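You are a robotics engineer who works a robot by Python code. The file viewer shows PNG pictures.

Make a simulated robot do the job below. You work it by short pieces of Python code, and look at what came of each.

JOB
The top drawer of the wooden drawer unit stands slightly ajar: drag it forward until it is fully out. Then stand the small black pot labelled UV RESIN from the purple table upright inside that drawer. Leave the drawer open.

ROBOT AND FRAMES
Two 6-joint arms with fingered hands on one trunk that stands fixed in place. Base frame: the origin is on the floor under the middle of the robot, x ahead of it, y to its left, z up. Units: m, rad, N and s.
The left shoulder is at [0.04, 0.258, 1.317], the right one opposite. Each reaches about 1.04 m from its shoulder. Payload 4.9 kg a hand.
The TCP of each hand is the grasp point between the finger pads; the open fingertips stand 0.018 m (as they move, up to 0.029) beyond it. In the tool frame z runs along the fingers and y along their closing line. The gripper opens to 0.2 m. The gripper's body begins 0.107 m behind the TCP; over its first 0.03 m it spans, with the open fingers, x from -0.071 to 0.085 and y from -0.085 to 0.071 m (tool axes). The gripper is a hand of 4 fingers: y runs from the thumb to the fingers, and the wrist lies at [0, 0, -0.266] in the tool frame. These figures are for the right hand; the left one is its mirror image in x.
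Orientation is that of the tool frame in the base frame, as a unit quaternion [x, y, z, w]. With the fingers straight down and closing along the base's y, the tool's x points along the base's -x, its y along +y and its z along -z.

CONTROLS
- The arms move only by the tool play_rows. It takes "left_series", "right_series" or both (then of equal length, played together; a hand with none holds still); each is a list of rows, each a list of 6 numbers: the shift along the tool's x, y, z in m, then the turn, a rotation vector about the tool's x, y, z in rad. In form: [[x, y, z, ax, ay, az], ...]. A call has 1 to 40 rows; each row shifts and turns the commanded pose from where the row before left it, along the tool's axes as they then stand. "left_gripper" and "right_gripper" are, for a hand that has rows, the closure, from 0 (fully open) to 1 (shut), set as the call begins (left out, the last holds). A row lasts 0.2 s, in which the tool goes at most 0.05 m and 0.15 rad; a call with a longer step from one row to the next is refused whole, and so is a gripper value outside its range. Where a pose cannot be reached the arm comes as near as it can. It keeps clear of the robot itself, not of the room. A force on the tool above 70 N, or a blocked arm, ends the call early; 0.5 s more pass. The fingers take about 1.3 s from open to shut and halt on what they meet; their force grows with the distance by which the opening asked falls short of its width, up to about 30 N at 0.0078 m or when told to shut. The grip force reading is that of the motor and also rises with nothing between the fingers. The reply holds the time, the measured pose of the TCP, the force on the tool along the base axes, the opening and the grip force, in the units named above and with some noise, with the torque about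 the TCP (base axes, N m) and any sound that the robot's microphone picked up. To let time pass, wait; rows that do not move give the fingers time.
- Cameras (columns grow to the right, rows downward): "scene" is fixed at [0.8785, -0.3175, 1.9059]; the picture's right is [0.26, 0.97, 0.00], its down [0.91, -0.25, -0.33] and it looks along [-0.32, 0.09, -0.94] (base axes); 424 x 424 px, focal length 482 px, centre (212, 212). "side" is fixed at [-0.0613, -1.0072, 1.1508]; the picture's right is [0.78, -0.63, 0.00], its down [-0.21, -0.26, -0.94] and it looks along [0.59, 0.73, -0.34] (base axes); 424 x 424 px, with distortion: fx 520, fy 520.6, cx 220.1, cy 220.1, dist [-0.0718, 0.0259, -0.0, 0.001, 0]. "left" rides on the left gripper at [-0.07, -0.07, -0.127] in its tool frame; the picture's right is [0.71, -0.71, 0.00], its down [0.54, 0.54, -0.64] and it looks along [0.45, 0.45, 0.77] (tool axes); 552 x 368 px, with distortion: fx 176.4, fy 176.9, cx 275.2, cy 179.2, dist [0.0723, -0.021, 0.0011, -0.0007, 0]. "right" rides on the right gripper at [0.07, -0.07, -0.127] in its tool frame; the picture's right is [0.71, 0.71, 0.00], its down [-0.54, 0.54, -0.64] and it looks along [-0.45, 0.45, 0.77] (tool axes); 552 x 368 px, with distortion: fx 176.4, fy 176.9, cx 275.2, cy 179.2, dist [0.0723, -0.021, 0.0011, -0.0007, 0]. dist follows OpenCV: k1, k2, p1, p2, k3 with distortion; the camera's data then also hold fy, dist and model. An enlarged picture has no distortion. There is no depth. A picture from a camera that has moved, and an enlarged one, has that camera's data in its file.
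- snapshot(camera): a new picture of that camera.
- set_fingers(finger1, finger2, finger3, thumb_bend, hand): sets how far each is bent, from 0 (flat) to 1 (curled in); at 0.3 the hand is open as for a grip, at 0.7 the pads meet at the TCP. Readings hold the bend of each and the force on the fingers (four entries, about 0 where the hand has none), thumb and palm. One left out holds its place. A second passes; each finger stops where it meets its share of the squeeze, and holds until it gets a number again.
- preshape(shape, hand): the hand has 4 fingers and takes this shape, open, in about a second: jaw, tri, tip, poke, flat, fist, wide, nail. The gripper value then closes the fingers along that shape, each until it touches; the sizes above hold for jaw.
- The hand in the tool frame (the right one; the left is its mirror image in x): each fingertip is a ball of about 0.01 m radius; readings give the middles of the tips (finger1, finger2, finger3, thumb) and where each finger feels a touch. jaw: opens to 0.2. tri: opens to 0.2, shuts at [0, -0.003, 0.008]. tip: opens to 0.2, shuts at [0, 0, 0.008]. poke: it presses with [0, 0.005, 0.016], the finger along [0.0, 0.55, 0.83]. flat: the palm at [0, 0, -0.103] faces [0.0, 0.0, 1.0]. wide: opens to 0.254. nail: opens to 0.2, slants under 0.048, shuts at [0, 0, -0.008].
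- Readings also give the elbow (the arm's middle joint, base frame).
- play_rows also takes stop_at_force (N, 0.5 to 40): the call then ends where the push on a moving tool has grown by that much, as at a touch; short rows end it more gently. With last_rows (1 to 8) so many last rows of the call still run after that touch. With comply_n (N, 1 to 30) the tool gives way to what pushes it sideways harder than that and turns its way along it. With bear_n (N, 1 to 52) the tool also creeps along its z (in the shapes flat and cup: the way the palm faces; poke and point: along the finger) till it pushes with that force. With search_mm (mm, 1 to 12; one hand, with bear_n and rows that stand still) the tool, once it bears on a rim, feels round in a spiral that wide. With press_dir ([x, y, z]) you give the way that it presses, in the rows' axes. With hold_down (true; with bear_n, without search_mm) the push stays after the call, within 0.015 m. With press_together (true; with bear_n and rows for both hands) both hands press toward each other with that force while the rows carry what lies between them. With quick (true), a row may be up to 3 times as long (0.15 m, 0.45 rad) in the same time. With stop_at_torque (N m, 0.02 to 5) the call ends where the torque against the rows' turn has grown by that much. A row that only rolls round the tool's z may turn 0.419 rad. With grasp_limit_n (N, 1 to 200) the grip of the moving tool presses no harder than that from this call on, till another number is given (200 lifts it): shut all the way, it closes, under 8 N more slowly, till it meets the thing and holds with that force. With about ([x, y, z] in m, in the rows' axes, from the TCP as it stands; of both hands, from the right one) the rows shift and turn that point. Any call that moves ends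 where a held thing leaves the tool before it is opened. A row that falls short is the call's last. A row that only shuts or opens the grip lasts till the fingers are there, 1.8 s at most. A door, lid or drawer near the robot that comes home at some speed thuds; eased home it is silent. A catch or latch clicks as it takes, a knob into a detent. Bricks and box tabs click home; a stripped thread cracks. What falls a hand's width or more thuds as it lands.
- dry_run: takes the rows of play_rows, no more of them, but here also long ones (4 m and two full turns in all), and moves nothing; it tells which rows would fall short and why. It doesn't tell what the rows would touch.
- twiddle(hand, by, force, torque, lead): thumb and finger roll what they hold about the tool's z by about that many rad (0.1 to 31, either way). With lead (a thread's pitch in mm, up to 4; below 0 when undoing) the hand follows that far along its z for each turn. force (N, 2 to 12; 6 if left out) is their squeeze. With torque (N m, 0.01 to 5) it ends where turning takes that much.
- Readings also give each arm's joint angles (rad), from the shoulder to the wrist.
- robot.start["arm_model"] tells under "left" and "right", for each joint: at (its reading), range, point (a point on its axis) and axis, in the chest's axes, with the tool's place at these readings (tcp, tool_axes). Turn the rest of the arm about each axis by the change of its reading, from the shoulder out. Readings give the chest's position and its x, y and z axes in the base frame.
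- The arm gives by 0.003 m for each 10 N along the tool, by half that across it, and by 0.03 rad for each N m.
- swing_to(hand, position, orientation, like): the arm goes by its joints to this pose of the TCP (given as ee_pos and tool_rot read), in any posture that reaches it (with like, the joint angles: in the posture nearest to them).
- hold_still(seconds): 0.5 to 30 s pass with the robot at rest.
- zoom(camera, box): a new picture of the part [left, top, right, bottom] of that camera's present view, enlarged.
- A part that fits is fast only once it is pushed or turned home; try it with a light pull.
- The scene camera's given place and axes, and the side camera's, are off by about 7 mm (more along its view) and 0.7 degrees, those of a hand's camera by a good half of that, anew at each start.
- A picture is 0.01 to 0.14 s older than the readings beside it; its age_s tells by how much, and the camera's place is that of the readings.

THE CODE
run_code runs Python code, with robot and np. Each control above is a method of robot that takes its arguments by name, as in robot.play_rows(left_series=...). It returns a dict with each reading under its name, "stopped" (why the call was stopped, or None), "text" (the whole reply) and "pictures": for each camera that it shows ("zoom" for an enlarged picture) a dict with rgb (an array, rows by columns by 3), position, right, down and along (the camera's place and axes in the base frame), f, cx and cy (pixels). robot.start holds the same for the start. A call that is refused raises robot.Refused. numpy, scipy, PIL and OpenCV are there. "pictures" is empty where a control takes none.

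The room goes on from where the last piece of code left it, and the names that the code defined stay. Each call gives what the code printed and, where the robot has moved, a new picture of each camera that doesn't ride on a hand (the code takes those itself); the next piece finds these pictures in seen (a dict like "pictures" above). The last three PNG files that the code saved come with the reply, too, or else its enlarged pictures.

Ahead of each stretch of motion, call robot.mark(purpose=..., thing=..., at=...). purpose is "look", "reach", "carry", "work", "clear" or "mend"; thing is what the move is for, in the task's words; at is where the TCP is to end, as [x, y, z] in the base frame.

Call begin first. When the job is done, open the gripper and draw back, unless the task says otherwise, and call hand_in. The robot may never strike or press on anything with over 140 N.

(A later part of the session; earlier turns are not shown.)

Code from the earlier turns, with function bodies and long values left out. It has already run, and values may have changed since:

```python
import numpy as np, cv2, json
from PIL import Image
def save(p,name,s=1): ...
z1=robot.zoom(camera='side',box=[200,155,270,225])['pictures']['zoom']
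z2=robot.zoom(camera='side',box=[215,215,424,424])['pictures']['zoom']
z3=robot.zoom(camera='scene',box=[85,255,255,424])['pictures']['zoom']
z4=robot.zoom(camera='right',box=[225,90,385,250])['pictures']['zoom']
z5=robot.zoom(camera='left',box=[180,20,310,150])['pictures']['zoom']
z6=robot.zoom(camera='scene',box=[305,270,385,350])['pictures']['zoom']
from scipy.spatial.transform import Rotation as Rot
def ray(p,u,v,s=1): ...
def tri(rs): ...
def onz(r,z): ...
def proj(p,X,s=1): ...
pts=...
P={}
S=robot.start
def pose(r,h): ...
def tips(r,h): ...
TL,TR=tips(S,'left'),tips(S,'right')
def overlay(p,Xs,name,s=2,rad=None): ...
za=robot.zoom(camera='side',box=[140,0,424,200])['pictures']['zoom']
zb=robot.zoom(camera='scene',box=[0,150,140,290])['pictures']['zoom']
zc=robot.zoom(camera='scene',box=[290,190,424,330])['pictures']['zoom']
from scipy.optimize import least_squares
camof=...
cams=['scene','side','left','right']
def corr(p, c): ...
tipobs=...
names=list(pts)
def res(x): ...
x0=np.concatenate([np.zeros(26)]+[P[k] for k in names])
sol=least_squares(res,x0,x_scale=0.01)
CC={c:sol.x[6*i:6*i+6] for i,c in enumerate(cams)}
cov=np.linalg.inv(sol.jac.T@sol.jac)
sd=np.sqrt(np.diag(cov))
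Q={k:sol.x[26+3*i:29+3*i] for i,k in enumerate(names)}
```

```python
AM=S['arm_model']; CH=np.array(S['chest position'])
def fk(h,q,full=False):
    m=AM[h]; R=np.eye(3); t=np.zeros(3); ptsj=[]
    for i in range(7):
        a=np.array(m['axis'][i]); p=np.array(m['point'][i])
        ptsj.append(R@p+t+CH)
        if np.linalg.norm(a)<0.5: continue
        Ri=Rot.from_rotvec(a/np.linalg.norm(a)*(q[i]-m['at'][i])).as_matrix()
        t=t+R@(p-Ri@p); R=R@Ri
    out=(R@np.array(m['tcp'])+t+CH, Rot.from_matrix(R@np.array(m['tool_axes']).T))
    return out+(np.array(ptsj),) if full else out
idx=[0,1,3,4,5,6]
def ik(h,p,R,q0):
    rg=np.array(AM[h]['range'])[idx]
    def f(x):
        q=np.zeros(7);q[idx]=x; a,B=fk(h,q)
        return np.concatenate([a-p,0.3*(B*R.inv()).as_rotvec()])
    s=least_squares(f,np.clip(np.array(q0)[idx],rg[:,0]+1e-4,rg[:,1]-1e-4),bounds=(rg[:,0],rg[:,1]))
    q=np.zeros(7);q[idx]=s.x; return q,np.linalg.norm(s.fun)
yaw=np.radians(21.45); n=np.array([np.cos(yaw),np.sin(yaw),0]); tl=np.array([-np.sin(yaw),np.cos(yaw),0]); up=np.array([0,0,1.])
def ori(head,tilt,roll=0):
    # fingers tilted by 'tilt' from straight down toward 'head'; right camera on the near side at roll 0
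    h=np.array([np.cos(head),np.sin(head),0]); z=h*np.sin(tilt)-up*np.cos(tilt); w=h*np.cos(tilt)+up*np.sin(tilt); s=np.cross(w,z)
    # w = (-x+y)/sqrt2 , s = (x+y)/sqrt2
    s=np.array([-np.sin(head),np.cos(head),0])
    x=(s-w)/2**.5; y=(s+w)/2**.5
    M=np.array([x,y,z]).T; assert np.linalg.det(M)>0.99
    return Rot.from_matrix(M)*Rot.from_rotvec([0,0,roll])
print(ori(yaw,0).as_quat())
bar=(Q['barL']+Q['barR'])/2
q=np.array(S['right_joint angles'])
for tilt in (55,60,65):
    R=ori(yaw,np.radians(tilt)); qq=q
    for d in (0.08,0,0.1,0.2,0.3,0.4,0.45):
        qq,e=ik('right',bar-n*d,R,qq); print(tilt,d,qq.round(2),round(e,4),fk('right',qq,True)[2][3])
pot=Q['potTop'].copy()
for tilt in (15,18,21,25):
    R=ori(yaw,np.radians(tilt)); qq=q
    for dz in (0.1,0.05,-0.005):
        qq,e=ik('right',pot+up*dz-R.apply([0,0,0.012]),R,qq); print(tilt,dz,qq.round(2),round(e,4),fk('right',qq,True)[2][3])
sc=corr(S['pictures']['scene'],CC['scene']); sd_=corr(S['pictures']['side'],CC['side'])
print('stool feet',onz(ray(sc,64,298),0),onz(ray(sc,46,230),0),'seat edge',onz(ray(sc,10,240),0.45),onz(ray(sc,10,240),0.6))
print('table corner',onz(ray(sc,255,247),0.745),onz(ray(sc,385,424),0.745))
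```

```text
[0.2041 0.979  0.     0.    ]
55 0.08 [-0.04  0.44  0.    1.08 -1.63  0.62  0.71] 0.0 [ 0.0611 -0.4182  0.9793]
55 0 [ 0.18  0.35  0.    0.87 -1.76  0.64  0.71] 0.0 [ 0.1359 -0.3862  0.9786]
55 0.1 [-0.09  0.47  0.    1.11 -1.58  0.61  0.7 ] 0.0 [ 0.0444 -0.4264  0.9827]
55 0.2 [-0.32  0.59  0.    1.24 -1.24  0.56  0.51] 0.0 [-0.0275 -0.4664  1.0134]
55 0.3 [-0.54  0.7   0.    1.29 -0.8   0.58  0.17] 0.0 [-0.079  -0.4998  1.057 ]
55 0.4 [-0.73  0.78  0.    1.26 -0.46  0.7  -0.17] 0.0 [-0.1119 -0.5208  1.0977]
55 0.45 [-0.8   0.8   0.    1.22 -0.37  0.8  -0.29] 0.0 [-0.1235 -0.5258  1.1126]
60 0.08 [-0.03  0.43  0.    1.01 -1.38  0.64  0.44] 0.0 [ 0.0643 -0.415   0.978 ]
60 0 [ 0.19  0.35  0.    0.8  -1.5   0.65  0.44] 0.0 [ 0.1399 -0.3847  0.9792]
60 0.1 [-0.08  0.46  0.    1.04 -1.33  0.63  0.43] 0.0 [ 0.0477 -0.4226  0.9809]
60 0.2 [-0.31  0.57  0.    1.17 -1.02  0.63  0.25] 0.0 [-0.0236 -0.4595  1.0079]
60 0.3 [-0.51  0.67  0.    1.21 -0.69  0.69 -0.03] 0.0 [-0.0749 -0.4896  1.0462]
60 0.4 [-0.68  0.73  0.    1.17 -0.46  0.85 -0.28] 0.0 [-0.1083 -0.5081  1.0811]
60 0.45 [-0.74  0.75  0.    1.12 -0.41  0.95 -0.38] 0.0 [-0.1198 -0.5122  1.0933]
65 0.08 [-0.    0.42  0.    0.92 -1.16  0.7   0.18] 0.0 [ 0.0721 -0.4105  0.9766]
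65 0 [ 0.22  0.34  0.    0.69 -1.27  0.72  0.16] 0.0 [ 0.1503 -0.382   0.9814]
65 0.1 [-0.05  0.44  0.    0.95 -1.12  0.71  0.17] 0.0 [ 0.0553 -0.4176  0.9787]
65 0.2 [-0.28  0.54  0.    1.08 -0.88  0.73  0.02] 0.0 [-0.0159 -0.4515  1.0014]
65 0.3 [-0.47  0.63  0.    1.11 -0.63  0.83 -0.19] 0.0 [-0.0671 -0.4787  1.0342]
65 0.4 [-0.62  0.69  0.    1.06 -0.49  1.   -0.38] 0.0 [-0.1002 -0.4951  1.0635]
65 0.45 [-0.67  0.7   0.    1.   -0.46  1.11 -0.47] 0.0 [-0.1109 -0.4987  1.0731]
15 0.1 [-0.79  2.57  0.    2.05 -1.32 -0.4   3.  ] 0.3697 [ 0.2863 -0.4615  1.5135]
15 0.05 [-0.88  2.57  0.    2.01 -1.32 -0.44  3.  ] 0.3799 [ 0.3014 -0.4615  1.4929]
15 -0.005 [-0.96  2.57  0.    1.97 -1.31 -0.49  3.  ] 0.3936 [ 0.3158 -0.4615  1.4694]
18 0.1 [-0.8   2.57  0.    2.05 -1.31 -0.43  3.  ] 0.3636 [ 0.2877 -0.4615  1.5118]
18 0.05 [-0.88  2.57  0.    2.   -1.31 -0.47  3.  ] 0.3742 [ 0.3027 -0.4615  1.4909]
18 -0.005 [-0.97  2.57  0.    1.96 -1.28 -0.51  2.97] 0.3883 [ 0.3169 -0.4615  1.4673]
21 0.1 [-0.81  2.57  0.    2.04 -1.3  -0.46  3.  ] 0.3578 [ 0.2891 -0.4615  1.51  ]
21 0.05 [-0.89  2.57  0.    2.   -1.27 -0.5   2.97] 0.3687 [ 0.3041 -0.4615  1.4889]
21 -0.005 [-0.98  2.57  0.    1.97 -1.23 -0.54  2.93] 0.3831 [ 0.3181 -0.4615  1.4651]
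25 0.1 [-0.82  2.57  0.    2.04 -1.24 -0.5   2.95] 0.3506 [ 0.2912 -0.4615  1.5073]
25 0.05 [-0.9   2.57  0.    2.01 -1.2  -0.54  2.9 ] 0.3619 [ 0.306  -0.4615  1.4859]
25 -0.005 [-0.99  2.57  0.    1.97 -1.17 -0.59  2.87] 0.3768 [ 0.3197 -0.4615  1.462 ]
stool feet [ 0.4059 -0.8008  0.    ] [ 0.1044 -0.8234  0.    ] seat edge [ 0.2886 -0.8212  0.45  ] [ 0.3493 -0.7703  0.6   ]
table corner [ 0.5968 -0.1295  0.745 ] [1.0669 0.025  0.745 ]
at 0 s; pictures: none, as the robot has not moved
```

```python
from scipy.spatial.transform import Slerp
def allik(h,p,R,N=60,seed=0):
    rng=np.random.default_rng(seed); rg=np.array(AM[h]['range']); out=[]
    for i in range(N):
        q,e=ik(h,p,R,rng.uniform(rg[:,0],rg[:,1]))
        if e<1e-4 and not any(np.abs(q-o).max()<0.02 for o in out): out.append(q)
    return out
def rows_from(p0,R0,poses):
    rows=[];p,R=np.array(p0),R0
    for a,B in poses:
        rows.append(list(map(float,R.inv().apply(a-p)))+list(map(float,(R.inv()*B).as_rotvec()))); p,R=a,B
    return rows
def line(p0,R0,p1,R1,N):
    sl=Slerp([0,1],Rot.concatenate([R0,R1]))
    return [(p0+(p1-p0)*s,sl(s)) for s in np.arange(1,N+1)/N]
def trace(h,poses,q,every=1):
    for i,(a,B) in enumerate(poses):
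        q2,e=ik(h,a,B,q)
        if i%every==0 or i==len(poses)-1 or e>1e-3: print(i,a.round(3),q2.round(2),'err',round(e,4),'dq',np.abs(q2-q).max().round(2),'elb',fk(h,q2,True)[2][3].round(2))
        q=q2
    return q
pR,RR=pose(S,'right'); pL,RL=pose(S,'left')
Rg=ori(yaw,np.radians(60)); pre=bar-Rg.apply([0,0,0.09])
ps=line(pR,RR,pre,Rg,14)
trace('right',ps,S['right_joint angles'])
print(robot.dry_run(right_series=rows_from(pR,RR,ps))['text'])
for nm,(a,B) in {'start':(pR,RR),'pre':(pre,Rg),'pot':(pot-[0,0,0.005],ori(yaw,np.radians(20))),'place':(np.array([0.55,-0.45,0.61]),ori(yaw,np.radians(20)))}.items():
    print(nm)
    for qq in allik('right',a,B,30): print('  ',qq.round(2),fk('right',qq,True)[2][3].round(2))
```

```text
0 [ 0.493 -0.545  0.992] [-0.37  1.9   0.    1.81 -1.68  1.25  1.91] err 0.0 dq 0.08 elb [ 0.11 -0.61  1.42]
1 [ 0.501 -0.536  0.967] [-0.39  1.83  0.    1.83 -1.72  1.15  1.97] err 0.0 dq 0.1 elb [ 0.11 -0.62  1.39]
2 [ 0.509 -0.527  0.941] [-0.42  1.79  0.    1.85 -1.74  1.03  2.02] err 0.0 dq 0.12 elb [ 0.1  -0.62  1.38]
3 [ 0.516 -0.519  0.916] [-0.5   1.79  0.    1.85 -1.72  0.85  2.09] err 0.0 dq 0.17 elb [ 0.11 -0.62  1.37]
4 [ 0.524 -0.51   0.891] [-0.61  1.84  0.    1.84 -1.64  0.62  2.17] err 0.0 dq 0.23 elb [ 0.12 -0.62  1.38]
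5 [ 0.532 -0.501  0.866] [-0.75  1.93  0.    1.83 -1.54  0.36  2.25] err 0.0 dq 0.26 elb [ 0.15 -0.61  1.39]
6 [ 0.539 -0.492  0.84 ] [-0.89  2.03  0.    1.8  -1.47  0.1   2.38] err 0.0 dq 0.27 elb [ 0.19 -0.59  1.39]
7 [ 0.547 -0.484  0.815] [-1.04  2.13  0.    1.76 -1.26 -0.17  2.36] err 0.0 dq 0.26 elb [ 0.23 -0.57  1.39]
8 [ 0.555 -0.475  0.79 ] [-1.15  2.2   0.    1.73 -1.16 -0.37  2.42] err 0.0076 dq 0.2 elb [ 0.25 -0.56  1.38]
9 [ 0.562 -0.466  0.765] [-1.15  2.18  0.    1.76 -1.1  -0.42  2.36] err 0.0395 dq 0.06 elb [ 0.25 -0.57  1.37]
10 [ 0.57  -0.457  0.739] [-1.15  2.16  0.    1.78 -1.08 -0.47  2.34] err 0.0721 dq 0.05 elb [ 0.24 -0.57  1.37]
11 [ 0.578 -0.449  0.714] [-1.15  2.14  0.    1.79 -1.07 -0.51  2.33] err 0.105 dq 0.04 elb [ 0.24 -0.57  1.37]
12 [ 0.586 -0.44   0.689] [-1.15  2.12  0.    1.8  -1.07 -0.54  2.32] err 0.1384 dq 0.03 elb [ 0.23 -0.58  1.37]
13 [ 0.593 -0.431  0.664] [-1.15  2.1   0.    1.81 -1.08 -0.57  2.32] err 0.1719 dq 0.03 elb [ 0.23 -0.58  1.36]
right hand would fall short: row 9, 10, 11, 12, 13, 14 (row 9: joint 1 at its end (1 is at the shoulder); short by 0.006 m and 0.017 rad; another posture of the arm reaches the last pose)
right fingertips at the last pose, as now bent (base frame): [[0.537, -0.371, 0.593], [0.609, -0.343, 0.727], [0.665, -0.486, 0.726], [0.593, -0.515, 0.592]]
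start
   [ 0.21  1.17  0.    1.78  2.1  -2.36 -0.04] [ 0.1  -0.6   1.18]
   [-0.36  1.97  0.    1.78 -1.63  1.34  1.85] [ 0.12 -0.6   1.44]
   [ 0.21  1.17  0.    1.78 -2.81  2.36  1.34] [ 0.1  -0.6   1.18]
   [-0.36  1.97  0.    1.78  2.26 -1.34 -0.54] [ 0.12 -0.6   1.44]
pre
   [-0.11  0.49  0.    1.21 -1.5   0.59  0.69] [ 0.04 -0.43  0.99]
   [-0.11  0.49  0.    1.21  1.94 -0.59 -2.15] [ 0.04 -0.43  0.99]
pot
   [ 0.81 -0.35  0.    0.66  2.55  1.36  1.87] [ 0.32 -0.13  1.1 ]
   [ 0.81 -0.35  0.    0.66  0.18 -1.36 -0.51] [ 0.32 -0.13  1.1 ]
place
   [ 0.05  0.44  0.    1.25 -2.83  1.22  1.43] [ 0.09 -0.42  0.98]
   [ 0.05  0.44  0.    1.25  0.98 -1.22 -1.04] [ 0.09 -0.42  0.98]
at 0 s; pictures: scene, side
```

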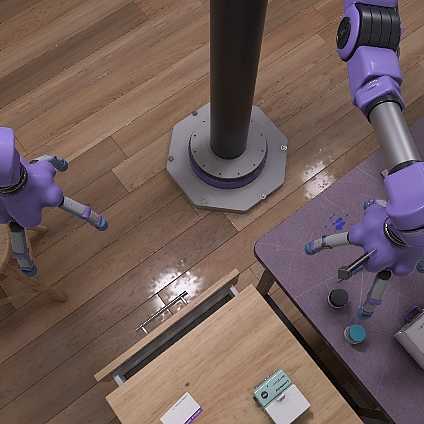

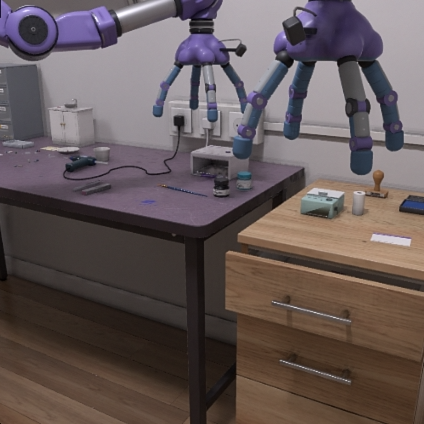

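```python
def unit(X): 
    X=np.array(X); return np.stack([X@n,X@tl,X[...,2]],-1)
print('bar',unit(bar),'topL',unit(Q['topL']),'topR',unit(Q['topR']),'front',unit(Q['frontTopL']),unit(Q['frontTopR']),'pot',unit(pot))
qpre,e=ik('right',pre,Rg,[-0.11,0.49,0,1.21,-1.5,0.59,0.69])
q0=np.array(S['right_joint angles'])
tp=np.array([[0.11,0,0.008],[0,0.11,0.008],[-0.11,0,0.008],[0,-0.11,0.008],[0.07,-0.07,-0.127]])
for s in np.linspace(0,1,11):
    a,B,J=fk('right',q0+(qpre-q0)*s,True); T=unit(a+B.apply(tp))
    print(round(s,1),unit(a).round(3),'z',B.apply([0,0,1]).round(2),'far tip',T[np.argmax(T[:,0])].round(3),'low',T[np.argmin(T[:,2])].round(3),'elb',J[3].round(2))
for head in (21,35,50):
  for tilt in (18,22,26):
    R=ori(np.radians(head),np.radians(tilt)); qq=np.array([0.81,-0.35,0,0.66,0.18,-1.36,-0.51])
    for dz in (-0.005,0.06,0.12):
        qq,e=ik('right',pot+up*dz-R.apply([0,0,0.012]),R,qq); print(head,tilt,dz,qq.round(2),round(e,4))
```

```text
bar [ 0.4725 -0.6183  0.6188] topL [ 0.5732 -0.399   0.715 ] topR [ 0.5722 -0.8377  0.7149] front [ 0.5121 -0.4003  0.6902] [ 0.5122 -0.8378  0.6901] pot [ 0.7303 -0.2675  0.792 ]
0.0 [ 0.251 -0.694  1.018] z [ 0.  0. -1.] far tip [ 0.331 -0.619  1.01 ] low [ 0.17  -0.769  1.01 ] elb [ 0.12 -0.6   1.45]
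0.1 [ 0.266 -0.709  0.995] z [ 0.11  0.11 -0.99] far tip [ 0.345 -0.786  0.993] low [ 0.191 -0.786  0.971] elb [ 0.1  -0.62  1.4 ]
0.2 [ 0.279 -0.722  0.97 ] z [ 0.23  0.21 -0.95] far tip [ 0.36  -0.797  0.977] low [ 0.211 -0.8    0.932] elb [ 0.08 -0.63  1.35]
0.3 [ 0.291 -0.733  0.941] z [ 0.33  0.28 -0.9 ] far tip [ 0.371 -0.806  0.958] low [ 0.23  -0.811  0.893] elb [ 0.07 -0.63  1.3 ]
0.4 [ 0.302 -0.739  0.909] z [ 0.44  0.33 -0.84] far tip [ 0.38  -0.813  0.936] low [ 0.249 -0.818  0.852] elb [ 0.05 -0.63  1.24]
0.5 [ 0.313 -0.741  0.874] z [ 0.53  0.36 -0.77] far tip [ 0.386 -0.814  0.91 ] low [ 0.266 -0.819  0.811] elb [ 0.04 -0.61  1.19]
0.6 [ 0.324 -0.735  0.834] z [ 0.61  0.37 -0.7 ] far tip [ 0.392 -0.81   0.878] low [ 0.283 -0.813  0.768] elb [ 0.04 -0.59  1.14]
0.7 [ 0.337 -0.721  0.792] z [ 0.68  0.37 -0.63] far tip [ 0.399 -0.797  0.843] low [ 0.3   -0.799  0.723] elb [ 0.03 -0.56  1.09]
0.8 [ 0.353 -0.698  0.749] z [ 0.73  0.36 -0.58] far tip [ 0.409 -0.774  0.805] low [ 0.319 -0.776  0.678] elb [ 0.03 -0.52  1.05]
0.9 [ 0.372 -0.664  0.705] z [ 0.78  0.34 -0.53] far tip [ 0.422 -0.741  0.766] low [ 0.339 -0.741  0.634] elb [ 0.03 -0.48  1.02]
1.0 [ 0.395 -0.618  0.664] z [ 0.81  0.32 -0.5 ] far tip [ 0.44  -0.54   0.727] low [ 0.363 -0.54   0.592] elb [ 0.04 -0.43  0.99]
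21 18 -0.005 [ 0.82 -0.35  0.    0.66  0.2  -1.43 -0.47] 0.0
21 18 0.06 [ 0.81 -0.38  0.    0.85  0.27 -1.64 -0.41] 0.0
21 18 0.12 [ 0.83 -0.4   0.    0.95  0.34 -1.82 -0.34] 0.0
21 22 -0.005 [ 0.73 -0.36  0.    0.8   0.18 -1.4  -0.51] 0.0
21 22 0.06 [ 0.73 -0.39  0.    0.96  0.24 -1.6  -0.46] 0.0
21 22 0.12 [ 0.77 -0.4   0.    1.04  0.32 -1.77 -0.4 ] 0.0041
21 26 -0.005 [ 0.65 -0.37  0.    0.9   0.16 -1.34 -0.56] 0.0
21 26 0.06 [ 0.66 -0.4   0.    1.05  0.21 -1.54 -0.51] 0.0
21 26 0.12 [ 0.71 -0.4   0.    1.12  0.31 -1.71 -0.45] 0.0083
35 18 -0.005 [ 0.85 -0.32  0.    0.63  0.31 -1.44 -0.75] 0.0
35 18 0.06 [ 0.83 -0.35  0.    0.82  0.38 -1.66 -0.66] 0.0
35 18 0.12 [ 0.85 -0.36  0.    0.93  0.45 -1.84 -0.58] 0.0
35 22 -0.005 [ 0.76 -0.32  0.    0.77  0.32 -1.42 -0.79] 0.0
35 22 0.06 [ 0.75 -0.35  0.    0.93  0.38 -1.63 -0.71] 0.0
35 22 0.12 [ 0.78 -0.37  0.    1.03  0.45 -1.8  -0.63] 0.0
35 26 -0.005 [ 0.68 -0.32  0.    0.87  0.33 -1.38 -0.84] 0.0
35 26 0.06 [ 0.69 -0.35  0.    1.03  0.39 -1.58 -0.76] 0.0
35 26 0.12 [ 0.72 -0.37  0.    1.12  0.44 -1.75 -0.68] 0.0
50 18 -0.005 [ 0.92 -0.29  0.    0.52  0.43 -1.43 -1.04] 0.0
50 18 0.06 [ 0.88 -0.31  0.    0.75  0.5  -1.68 -0.93] 0.0
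50 18 0.12 [ 0.9  -0.33  0.    0.86  0.57 -1.86 -0.84] 0.0
50 22 -0.005 [ 0.83 -0.28  0.    0.67  0.47 -1.44 -1.08] 0.0
50 22 0.06 [ 0.81 -0.3   0.    0.85  0.53 -1.66 -0.97] 0.0
50 22 0.12 [ 0.84 -0.32  0.    0.96  0.6  -1.83 -0.87] 0.0
50 26 -0.005 [ 0.76 -0.27  0.    0.77  0.51 -1.42 -1.12] 0.0
50 26 0.06 [ 0.75 -0.29  0.    0.94  0.56 -1.63 -1.01] 0.0
50 26 0.12 [ 0.78 -0.31  0.    1.04  0.63 -1.8  -0.91] 0.0
at 0 s; pictures: none, as the robot has not moved
```

```python
pre=bar-Rg.apply([0,0,0.135])
qpre,e=ik('right',pre,Rg,qpre); print(qpre,e)
robot.mark(purpose='reach',thing='handle of the top drawer',at=list(map(float,bar)))
r=robot.swing_to(hand='right',position=list(map(float,pre)),orientation=list(map(float,Rg.as_quat())),like=list(map(float,qpre)))
print(r['text'])
r1=r
h1=robot.snapshot(camera='right')['pictures']['right']
h1z=robot.zoom(camera='right',box=[176,60,376,260])['pictures']['zoom']
keys=['barL','barR','postL','postR','frontTopL','frontTopR','frontBotL','frontBotR','topL','topR']
overlay(corr(h1,CC['right']),[Q[k] for k in keys],'a.png',2)
overlay(corr(h1z,CC['right']),[Q[k] for k in keys],'b.png',2)
```

```text
[-0.2436  0.584   0.      1.3502 -1.4074  0.5335  0.7422] 1.3942935151592144e-10
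time: 4.9
left_ee_pos: [0.736, 0.0411, 0.9809]
left_tool_rot: [0.219, 0.976, 0.0, 0.0]
left_ft_force: [-1.1, 0.2, -0.6]
left_torque: [-0.01, 0.01, -0.01]
left_opening: 0.1998
left_grip_force: 0.0
left_shape: jaw
left_bend: [0.3, 0.3, 0.3, 0.3]
left_finger forces: [0.0, 0.0, 0.0, 0.1, 0.0, 0.1]
left_fingertips: [[-0.1103, 0.0004, 0.0077], [0.0002, 0.1108, 0.0081], [0.1098, 0.0009, 0.0075], [0.0003, -0.1102, 0.0078]]
left_joint angles: [1.023, -0.332, 0.0, 0.824, 0.716, -2.377, 2.255]
left_elbow: [0.3581, 0.1359, 1.1602]
right_ee_pos: [0.5582, -0.4451, 0.6864]
right_tool_rot: [0.174, 0.847, 0.274, 0.42]
right_ft_force: [0.9, -0.3, 0.4]
right_torque: [0.02, 0.03, 0.02]
right_opening: 0.2
right_grip_force: 0.0
right_shape: jaw
right_bend: [0.3, 0.3, 0.3, 0.3]
right_finger forces: [0.0, 0.0, 0.0, 0.0, 0.0, 0.0]
right_fingertips: [[0.109, -0.0001, 0.0085], [-0.0006, 0.1092, 0.0073], [-0.1087, -0.0007, 0.008], [-0.0002, -0.1102, 0.0076]]
right_joint angles: [-0.243, 0.585, 0.0, 1.351, -1.405, 0.534, 0.737]
right_elbow: [-0.0033, -0.465, 1.0079]
chest position: [0.0002, -0.0001, 1.3174]
chest axes: [[1.0, 0.0, 0.0], [0.0, 1.0, 0.0], [0.0, 0.0, 1.0]]
at 5 s; pictures: scene, side, a.png, b.png
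```

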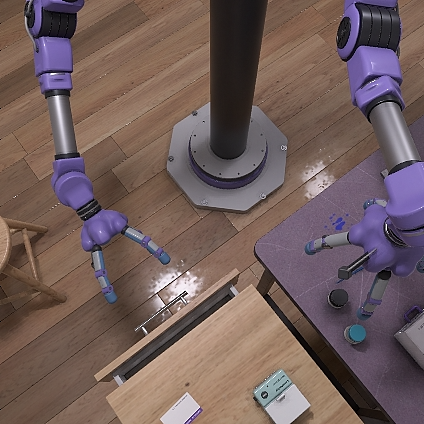

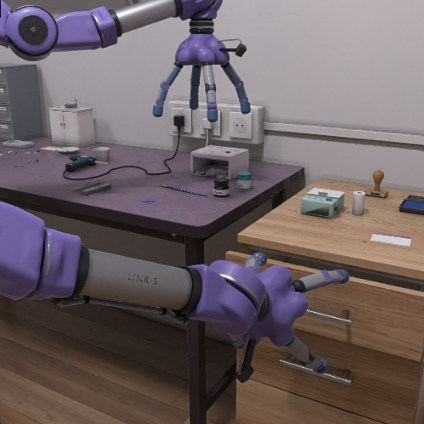

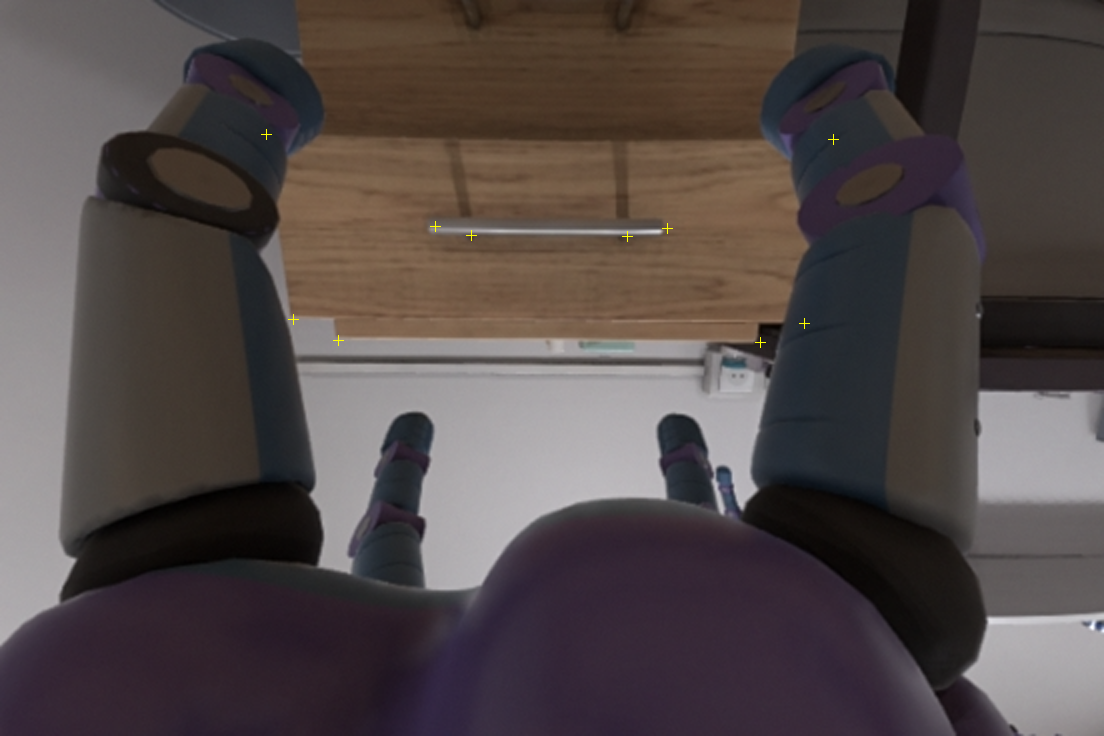

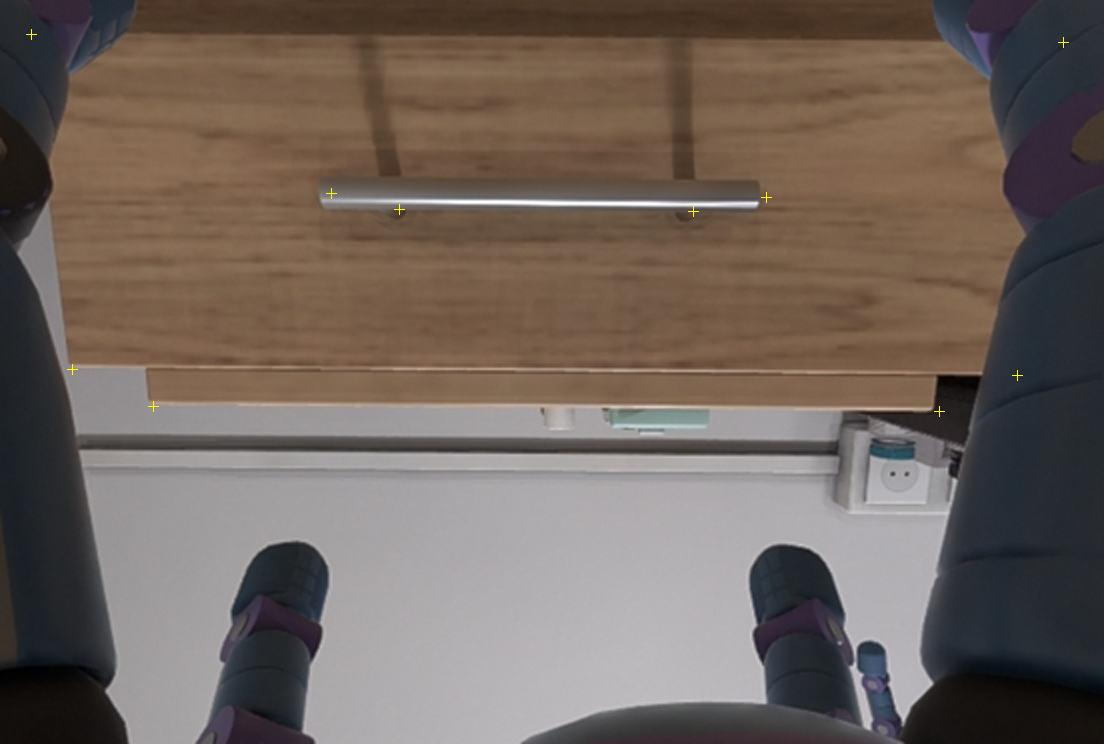

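```python
camof[id(h1z)]='right'
pts['barR'].append((h1z,321,193)); pts['barL'].append((h1z,759,196)); pts['frontTopR'].append((h1z,69,366)); pts['topR'].append((h1z,149,403)); pts['topL'].append((h1z,933,410))
sol=least_squares(res,sol.x,x_scale=0.01); print(sol.cost,np.abs(sol.fun).max())
CC={c:sol.x[6*i:6*i+6] for i,c in enumerate(cams)}
Q={k:sol.x[26+3*i:29+3*i] for i,k in enumerate(names)}
for k in names: print(k,Q[k],unit(Q[k]))
bar=(Q['barL']+Q['barR'])/2
cmd={'right':(pre.copy(),Rg),'left':pose(S,'left')}
def brief(r,h='right'):
    print('t',r['time'],'stopped',r['stopped'])
    for k in ('ee_pos','tool_rot','ft_force','torque','opening','grip_force','bend','finger forces','fingertips','joint angles'): print(' ',k,r[h+'_'+k])
    print('  unit',unit(r[h+'_ee_pos']))
    extra=[l for l in r['text'].split('\n') if not any(l.startswith(a+'_'+k+':') for a in('left','right') for k in ('ee_pos','tool_rot','ft_force','torque','opening','grip_force','bend','finger forces','fingertips','joint angles','elbow','shape')) and not l.startswith(('chest','time'))]
    print('\n'.join(extra))
def play(right=None,left=None,**kw):
    a={}
    if right: a['right_series']=rows_from(*cmd['right'],right)
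    if left: a['left_series']=rows_from(*cmd['left'],left)
    r=robot.play_rows(**a,**kw)
    for h,ps in(('right',right),('left',left)):
        if ps: cmd[h]=pose(r,h) if (r['stopped'] or 'comply_n' in kw or 'bear_n' in kw) else (ps[-1][0].copy(),ps[-1][1])
    return r
def ease(N): 
    s=np.arange(1,N+1)/N; return 0.5-0.5*np.cos(np.pi*s)
def eline(p0,R0,p1,R1,N):
    sl=Slerp([0,1],Rot.concatenate([R0,R1]))
    return [(p0+(p1-p0)*s,sl(min(s,1))) for s in ease(N)]
tgt=bar-Rg.apply([0,0,0.05])
r=play(right=eline(*cmd['right'],tgt,Rg,6),right_gripper=0.72)
brief(r)
h2=robot.snapshot(camera='right')['pictures']['right']
s2=robot.zoom(camera='side',box=[240,240,390,390])['pictures']['zoom']
c2=robot.zoom(camera='scene',box=[100,235,210,345])['pictures']['zoom']
T=tips(r,'right'); print(unit(T))
overlay(corr(h2,CC['right']),[Q[k] for k in keys]+list(T),'a.png',2)
overlay(corr(s2,CC['side']),[Q[k] for k in keys]+list(T),'b.png',2)
overlay(corr(c2,CC['scene']),[Q[k] for k in keys]+list(T),'c.png',2);
```

```text
20.601955678088387 1.7824546134414467
barL [ 0.6355 -0.3248  0.619 ] [ 0.4727 -0.5347  0.619 ]
barR [ 0.6969 -0.4815  0.6189] [ 0.4726 -0.703   0.6189]
frontTopL [ 0.6235 -0.1855  0.6897] [ 0.5125 -0.4007  0.6897]
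frontTopR [ 0.7836 -0.5926  0.6894] [ 0.5126 -0.8381  0.6894]
topL [ 0.6802 -0.1624  0.7147] [ 0.5737 -0.3999  0.7147]
topR [ 0.8394 -0.5708  0.7142] [ 0.5726 -0.8383  0.7142]
postL [ 0.6755 -0.3312  0.6189] [ 0.5076 -0.5553  0.6189]
postR [ 0.7222 -0.4509  0.619 ] [ 0.5073 -0.6838  0.619 ]
frontBotL [ 0.623  -0.1853  0.5482] [ 0.512  -0.4003  0.5482]
frontBotR [ 0.7837 -0.5929  0.5484] [ 0.5126 -0.8384  0.5484]
knot [ 0.8649 -0.3798  0.7153] [ 0.6661 -0.6698  0.7153]
potTop [0.7778 0.0178 0.7917] [ 0.7305 -0.2679  0.7917]
tealTop [0.8662 0.0257 0.7916] [ 0.8156 -0.2929  0.7916]
brush [0.7411 0.032  0.7484] [ 0.7015 -0.2412  0.7484]
t 6.6 stopped None
  ee_pos [0.6249, -0.4174, 0.6437]
  tool_rot [0.176, 0.848, 0.273, 0.42]
  ft_force [-0.7, 0.0, -0.7]
  torque [-0.01, 0.01, -0.01]
  opening 0.1089
  grip_force 0.0
  bend [0.5, 0.5, 0.5, 0.46]
  finger forces [0.1, 0.0, 0.1, 0.0, 0.0, 0.0]
  fingertips [[0.0593, -0.0004, 0.0086], [0.0, 0.0581, 0.0079], [-0.0592, -0.0004, 0.0082], [-0.0003, -0.0704, 0.0081]]
  joint angles [0.019, 0.421, 0.0, 1.047, -1.525, 0.623, 0.6]
  unit [ 0.429  -0.617   0.6437]
right joints allow a turn about the tool's z of: [2.269, -3.491]
[[ 0.4154 -0.5755  0.6027]
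 [ 0.4563 -0.5758  0.6752]
 [ 0.4568 -0.659   0.6758]
 [ 0.4113 -0.6672  0.5969]]
at 7 s; pictures: scene, side, a.png, b.png, c.png
```

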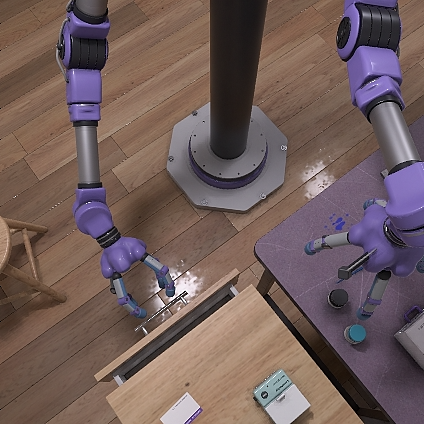

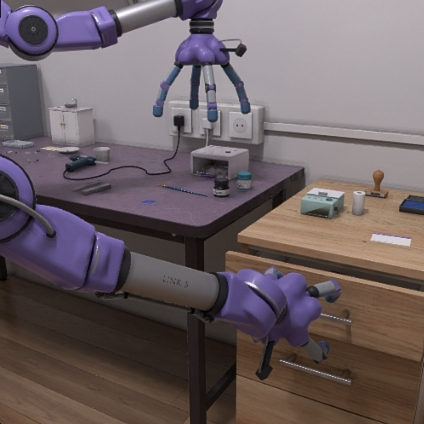

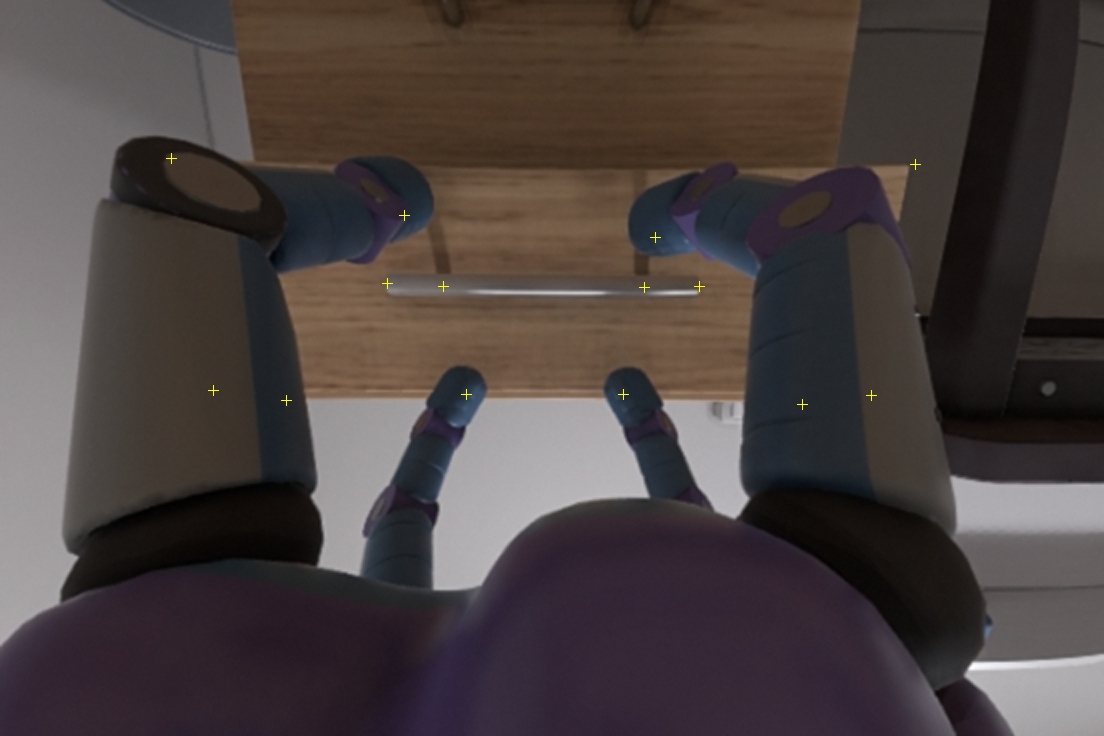

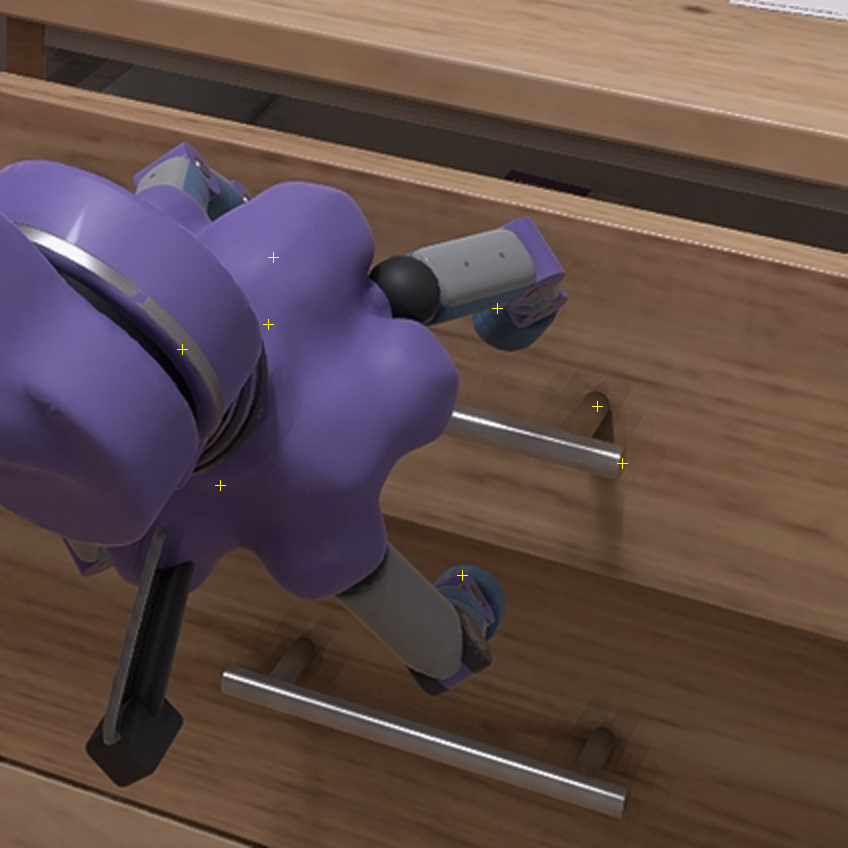

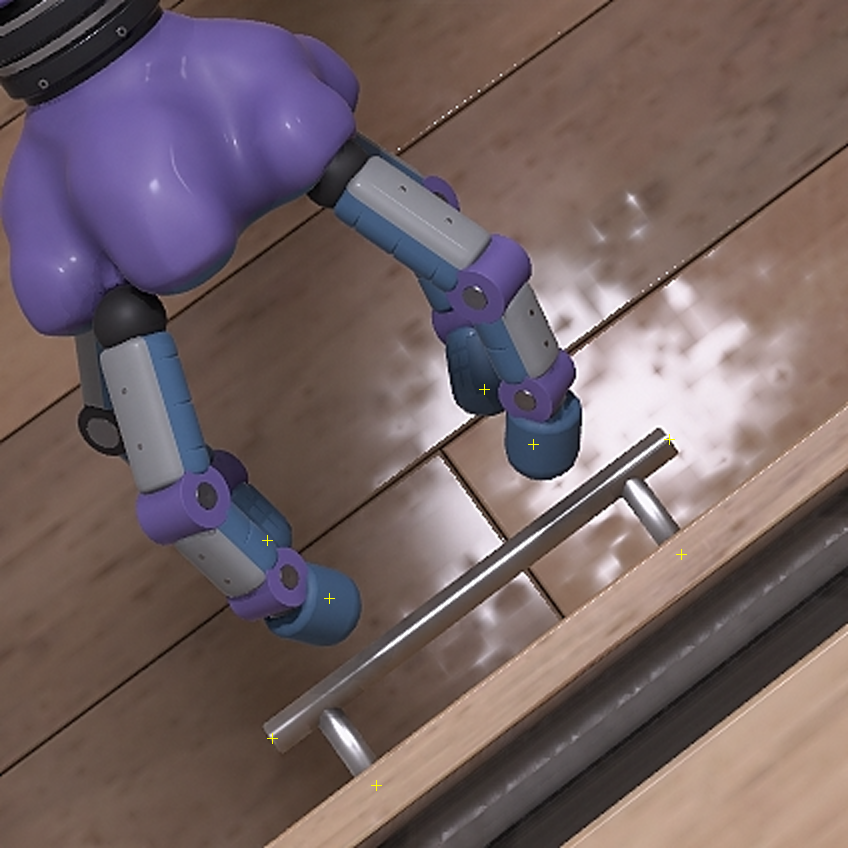

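```python
d=robot.dry_run(right_series=[[0,0,0,0,0,0]]); print(d['text']); print(T)
c2=robot.zoom(camera='scene',box=[100,235,210,345])['pictures']['zoom']
overlay(corr(c2,CC['scene']),[Q[k] for k in keys]+list(T),'c.png',2);
```

```text
every row is in reach
right fingertips at the last pose, as now bent (base frame): [[0.609, -0.396, 0.616], [0.635, -0.386, 0.664], [0.655, -0.437, 0.664], [0.629, -0.45, 0.613]]
[[ 0.5971 -0.3837  0.6027]
 [ 0.6353 -0.3691  0.6752]
 [ 0.6662 -0.4463  0.6758]
 [ 0.6268 -0.4706  0.5969]]
at 7 s; pictures: scene, side, c.png
```

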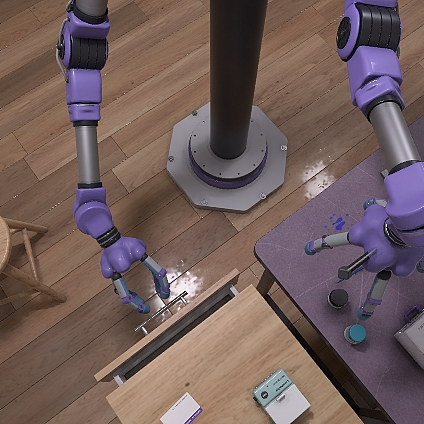

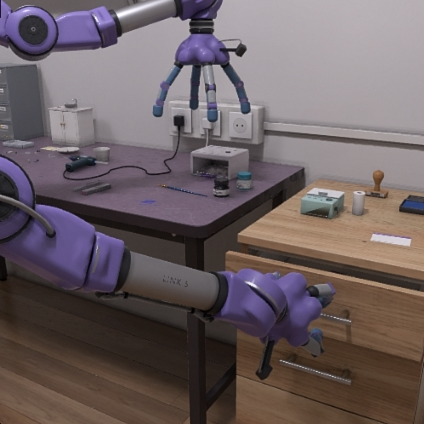

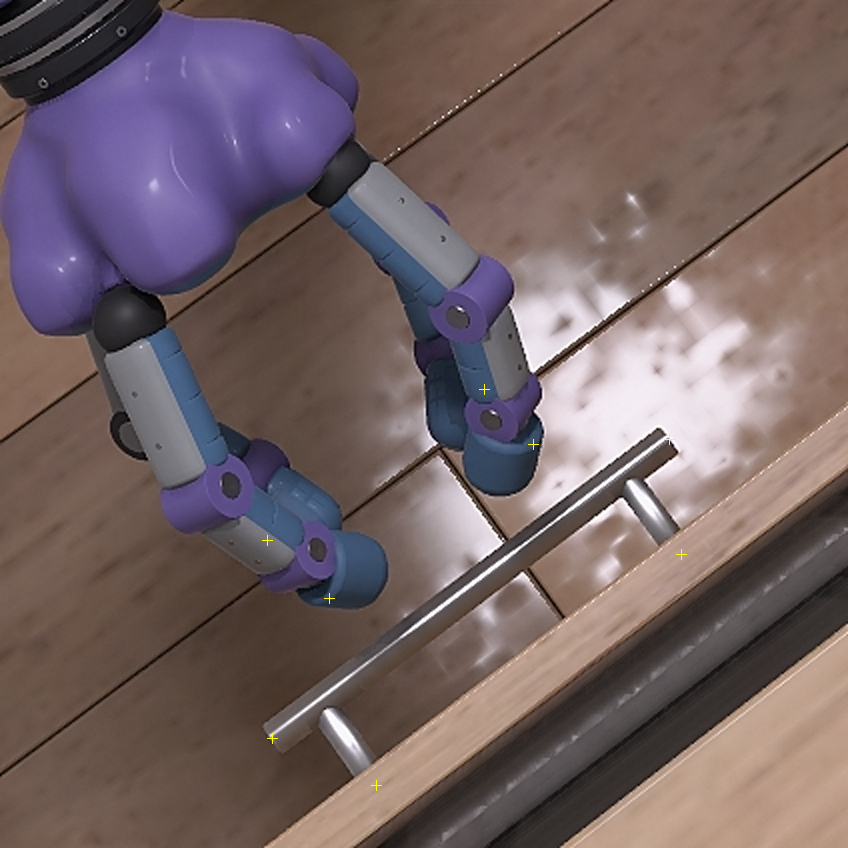

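```python
tgt=bar+Rg.apply([0,0,0.001])
r=play(right=eline(*cmd['right'],tgt,Rg,5))
brief(r)
if not r['stopped']:
    r=play(right=[(tgt,Rg)],right_gripper=1.0)
    brief(r)
h2=robot.snapshot(camera='right')['pictures']['right']
c2=robot.zoom(camera='scene',box=[110,255,210,355])['pictures']['zoom']
T=tips(r,'right'); print(unit(T))
save(h2,'a.png',2); save(c2,'c.png',2)
```

```text
t 8.8 stopped None
  ee_pos [0.6667, -0.4021, 0.618]
  tool_rot [0.175, 0.848, 0.274, 0.419]
  ft_force [-0.8, 0.1, -0.8]
  torque [0.01, 0.0, -0.04]
  opening 0.0559
  grip_force 0.0
  bend [0.59, 0.59, 0.59, 0.59]
  finger forces [0.0, 0.0, 0.1, 0.1, 0.1, 0.0]
  fingertips [[0.0381, 0.0003, 0.0083], [-0.0002, 0.0377, 0.0078], [-0.0375, 0.0003, 0.0073], [0.0001, -0.0376, 0.008]]
  joint angles [0.199, 0.344, 0.0, 0.791, -1.494, 0.654, 0.424]
  unit [ 0.4735 -0.6181  0.618 ]
right joints allow a turn about the tool's z of: [2.443, -3.316]
t 11.5 stopped None
  ee_pos [0.6683, -0.4015, 0.6162]
  tool_rot [0.176, 0.848, 0.274, 0.418]
  ft_force [4.0, 1.4, 0.0]
  torque [-0.02, 0.0, 0.0]
  opening 0.0084
  grip_force 0.0
  bend [0.71, 0.71, 0.71, 0.69]
  finger forces [0.0, 0.1, 0.0, 0.0, 0.1, 0.0]
  fingertips [[0.0081, 0.0037, 0.0065], [-0.0021, 0.0128, 0.0026], [-0.012, 0.0006, 0.003], [0.0, -0.0074, 0.0061]]
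  joint angles [0.204, 0.342, 0.0, 0.782, -1.494, 0.654, 0.422]
  unit [ 0.4752 -0.6181  0.6162]
left_mean force: [-0.11, 0.19, -0.05]
right_mean force: [1.22, 0.35, 0.27]
right joints allow a turn about the tool's z of: [2.443, -3.316]
[[ 0.4792 -0.6097  0.6103]
 [ 0.4827 -0.6105  0.624 ]
 [ 0.4823 -0.6261  0.6224]
 [ 0.4779 -0.6233  0.6086]]
at 11 s; pictures: scene, side, a.png, c.png
```

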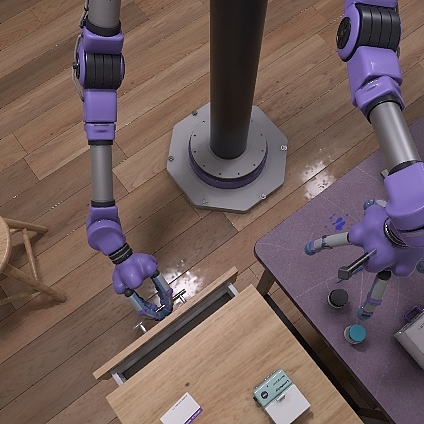

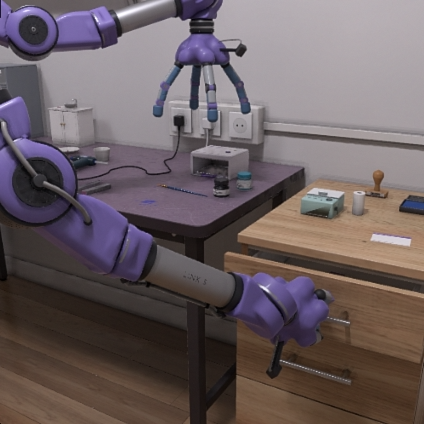

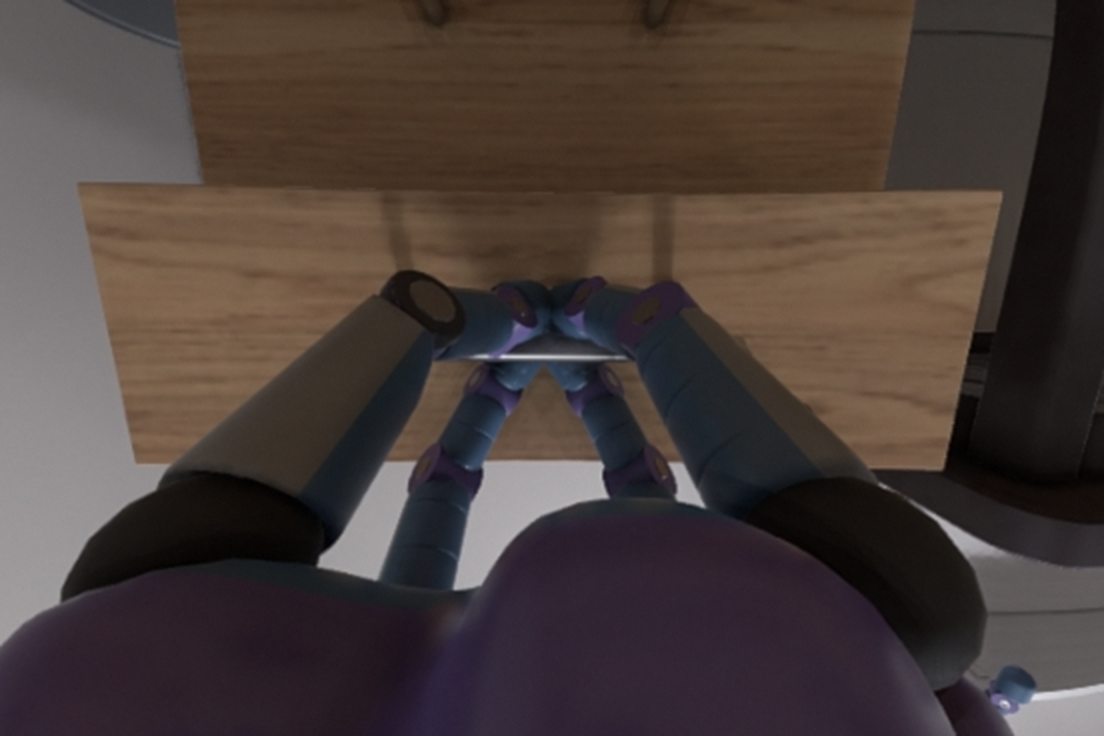

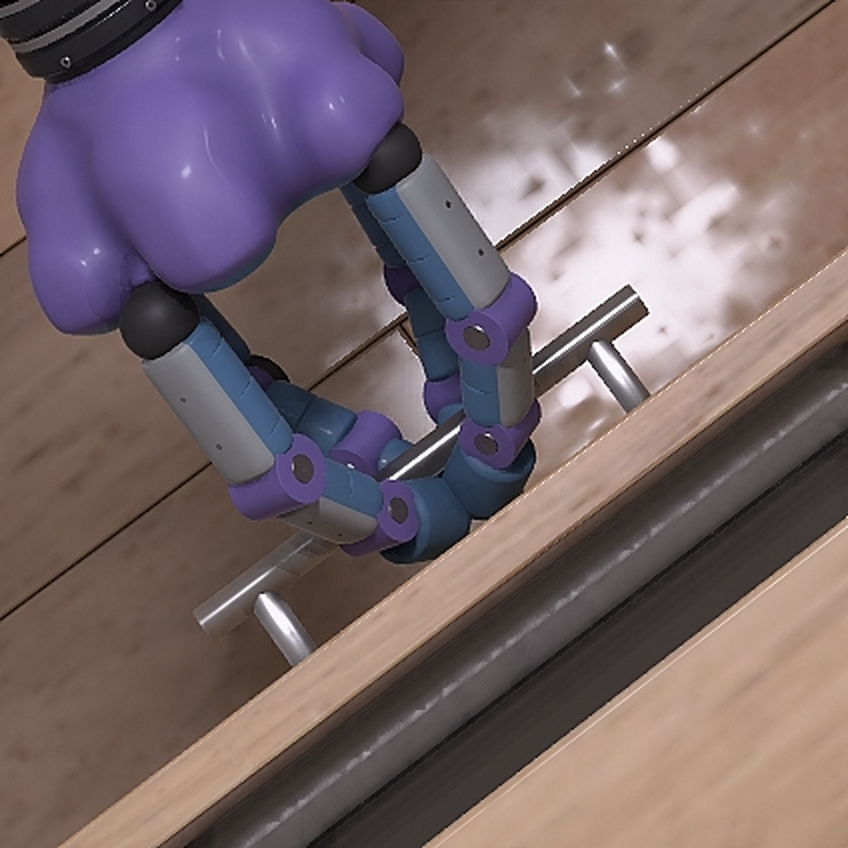

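```python
print('back corner',unit(onz(ray(corr(za,CC['side']),657,676,2.5),0.7145)))
p0=cmd['right'][0].copy(); pgrip=p0.copy()
robot.mark(purpose='work',thing='top drawer',at=list(map(float,p0-n*0.28)))
ds=np.cumsum([0.004,0.008,0.012,0.016,0.018,0.018,0.018,0.016,0.014,0.01,0.006])
r=play(right=[(p0-n*d,Rg) for d in ds])
brief(r)
c2=robot.zoom(camera='scene',box=[40,180,280,420])['pictures']['zoom']
save(c2,'c.png',2)
```

```text
back corner [ 1.1286 -0.3988  0.7145]
t 12.4 stopped stopped in row 2 (right hand): the held thing left the tool; the commanded pose is now the measured one
  ee_pos [0.6665, -0.4027, 0.617]
  tool_rot [0.175, 0.848, 0.274, 0.419]
  ft_force [4.7, -0.7, -0.4]
  torque [0.03, 0.02, 0.03]
  opening 0.0053
  grip_force 27.3
  bend [0.71, 0.71, 0.71, 0.69]
  finger forces [0.0, 0.1, 0.0, 0.0, 0.0, 0.1]
  fingertips [[0.0083, 0.0016, 0.0069], [-0.0009, 0.0098, 0.006], [-0.0099, 0.0006, 0.0068], [-0.0004, -0.0086, 0.0074]]
  joint angles [0.202, 0.346, 0.0, 0.784, -1.491, 0.656, 0.421]
  unit [ 0.4731 -0.6185  0.617 ]
right joints allow a turn about the tool's z of: [2.618, -3.316]
stopped in row 2 (right hand): the held thing left the tool; the commanded pose is now the measured one
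at 12 s; pictures: scene, side, c.png
```

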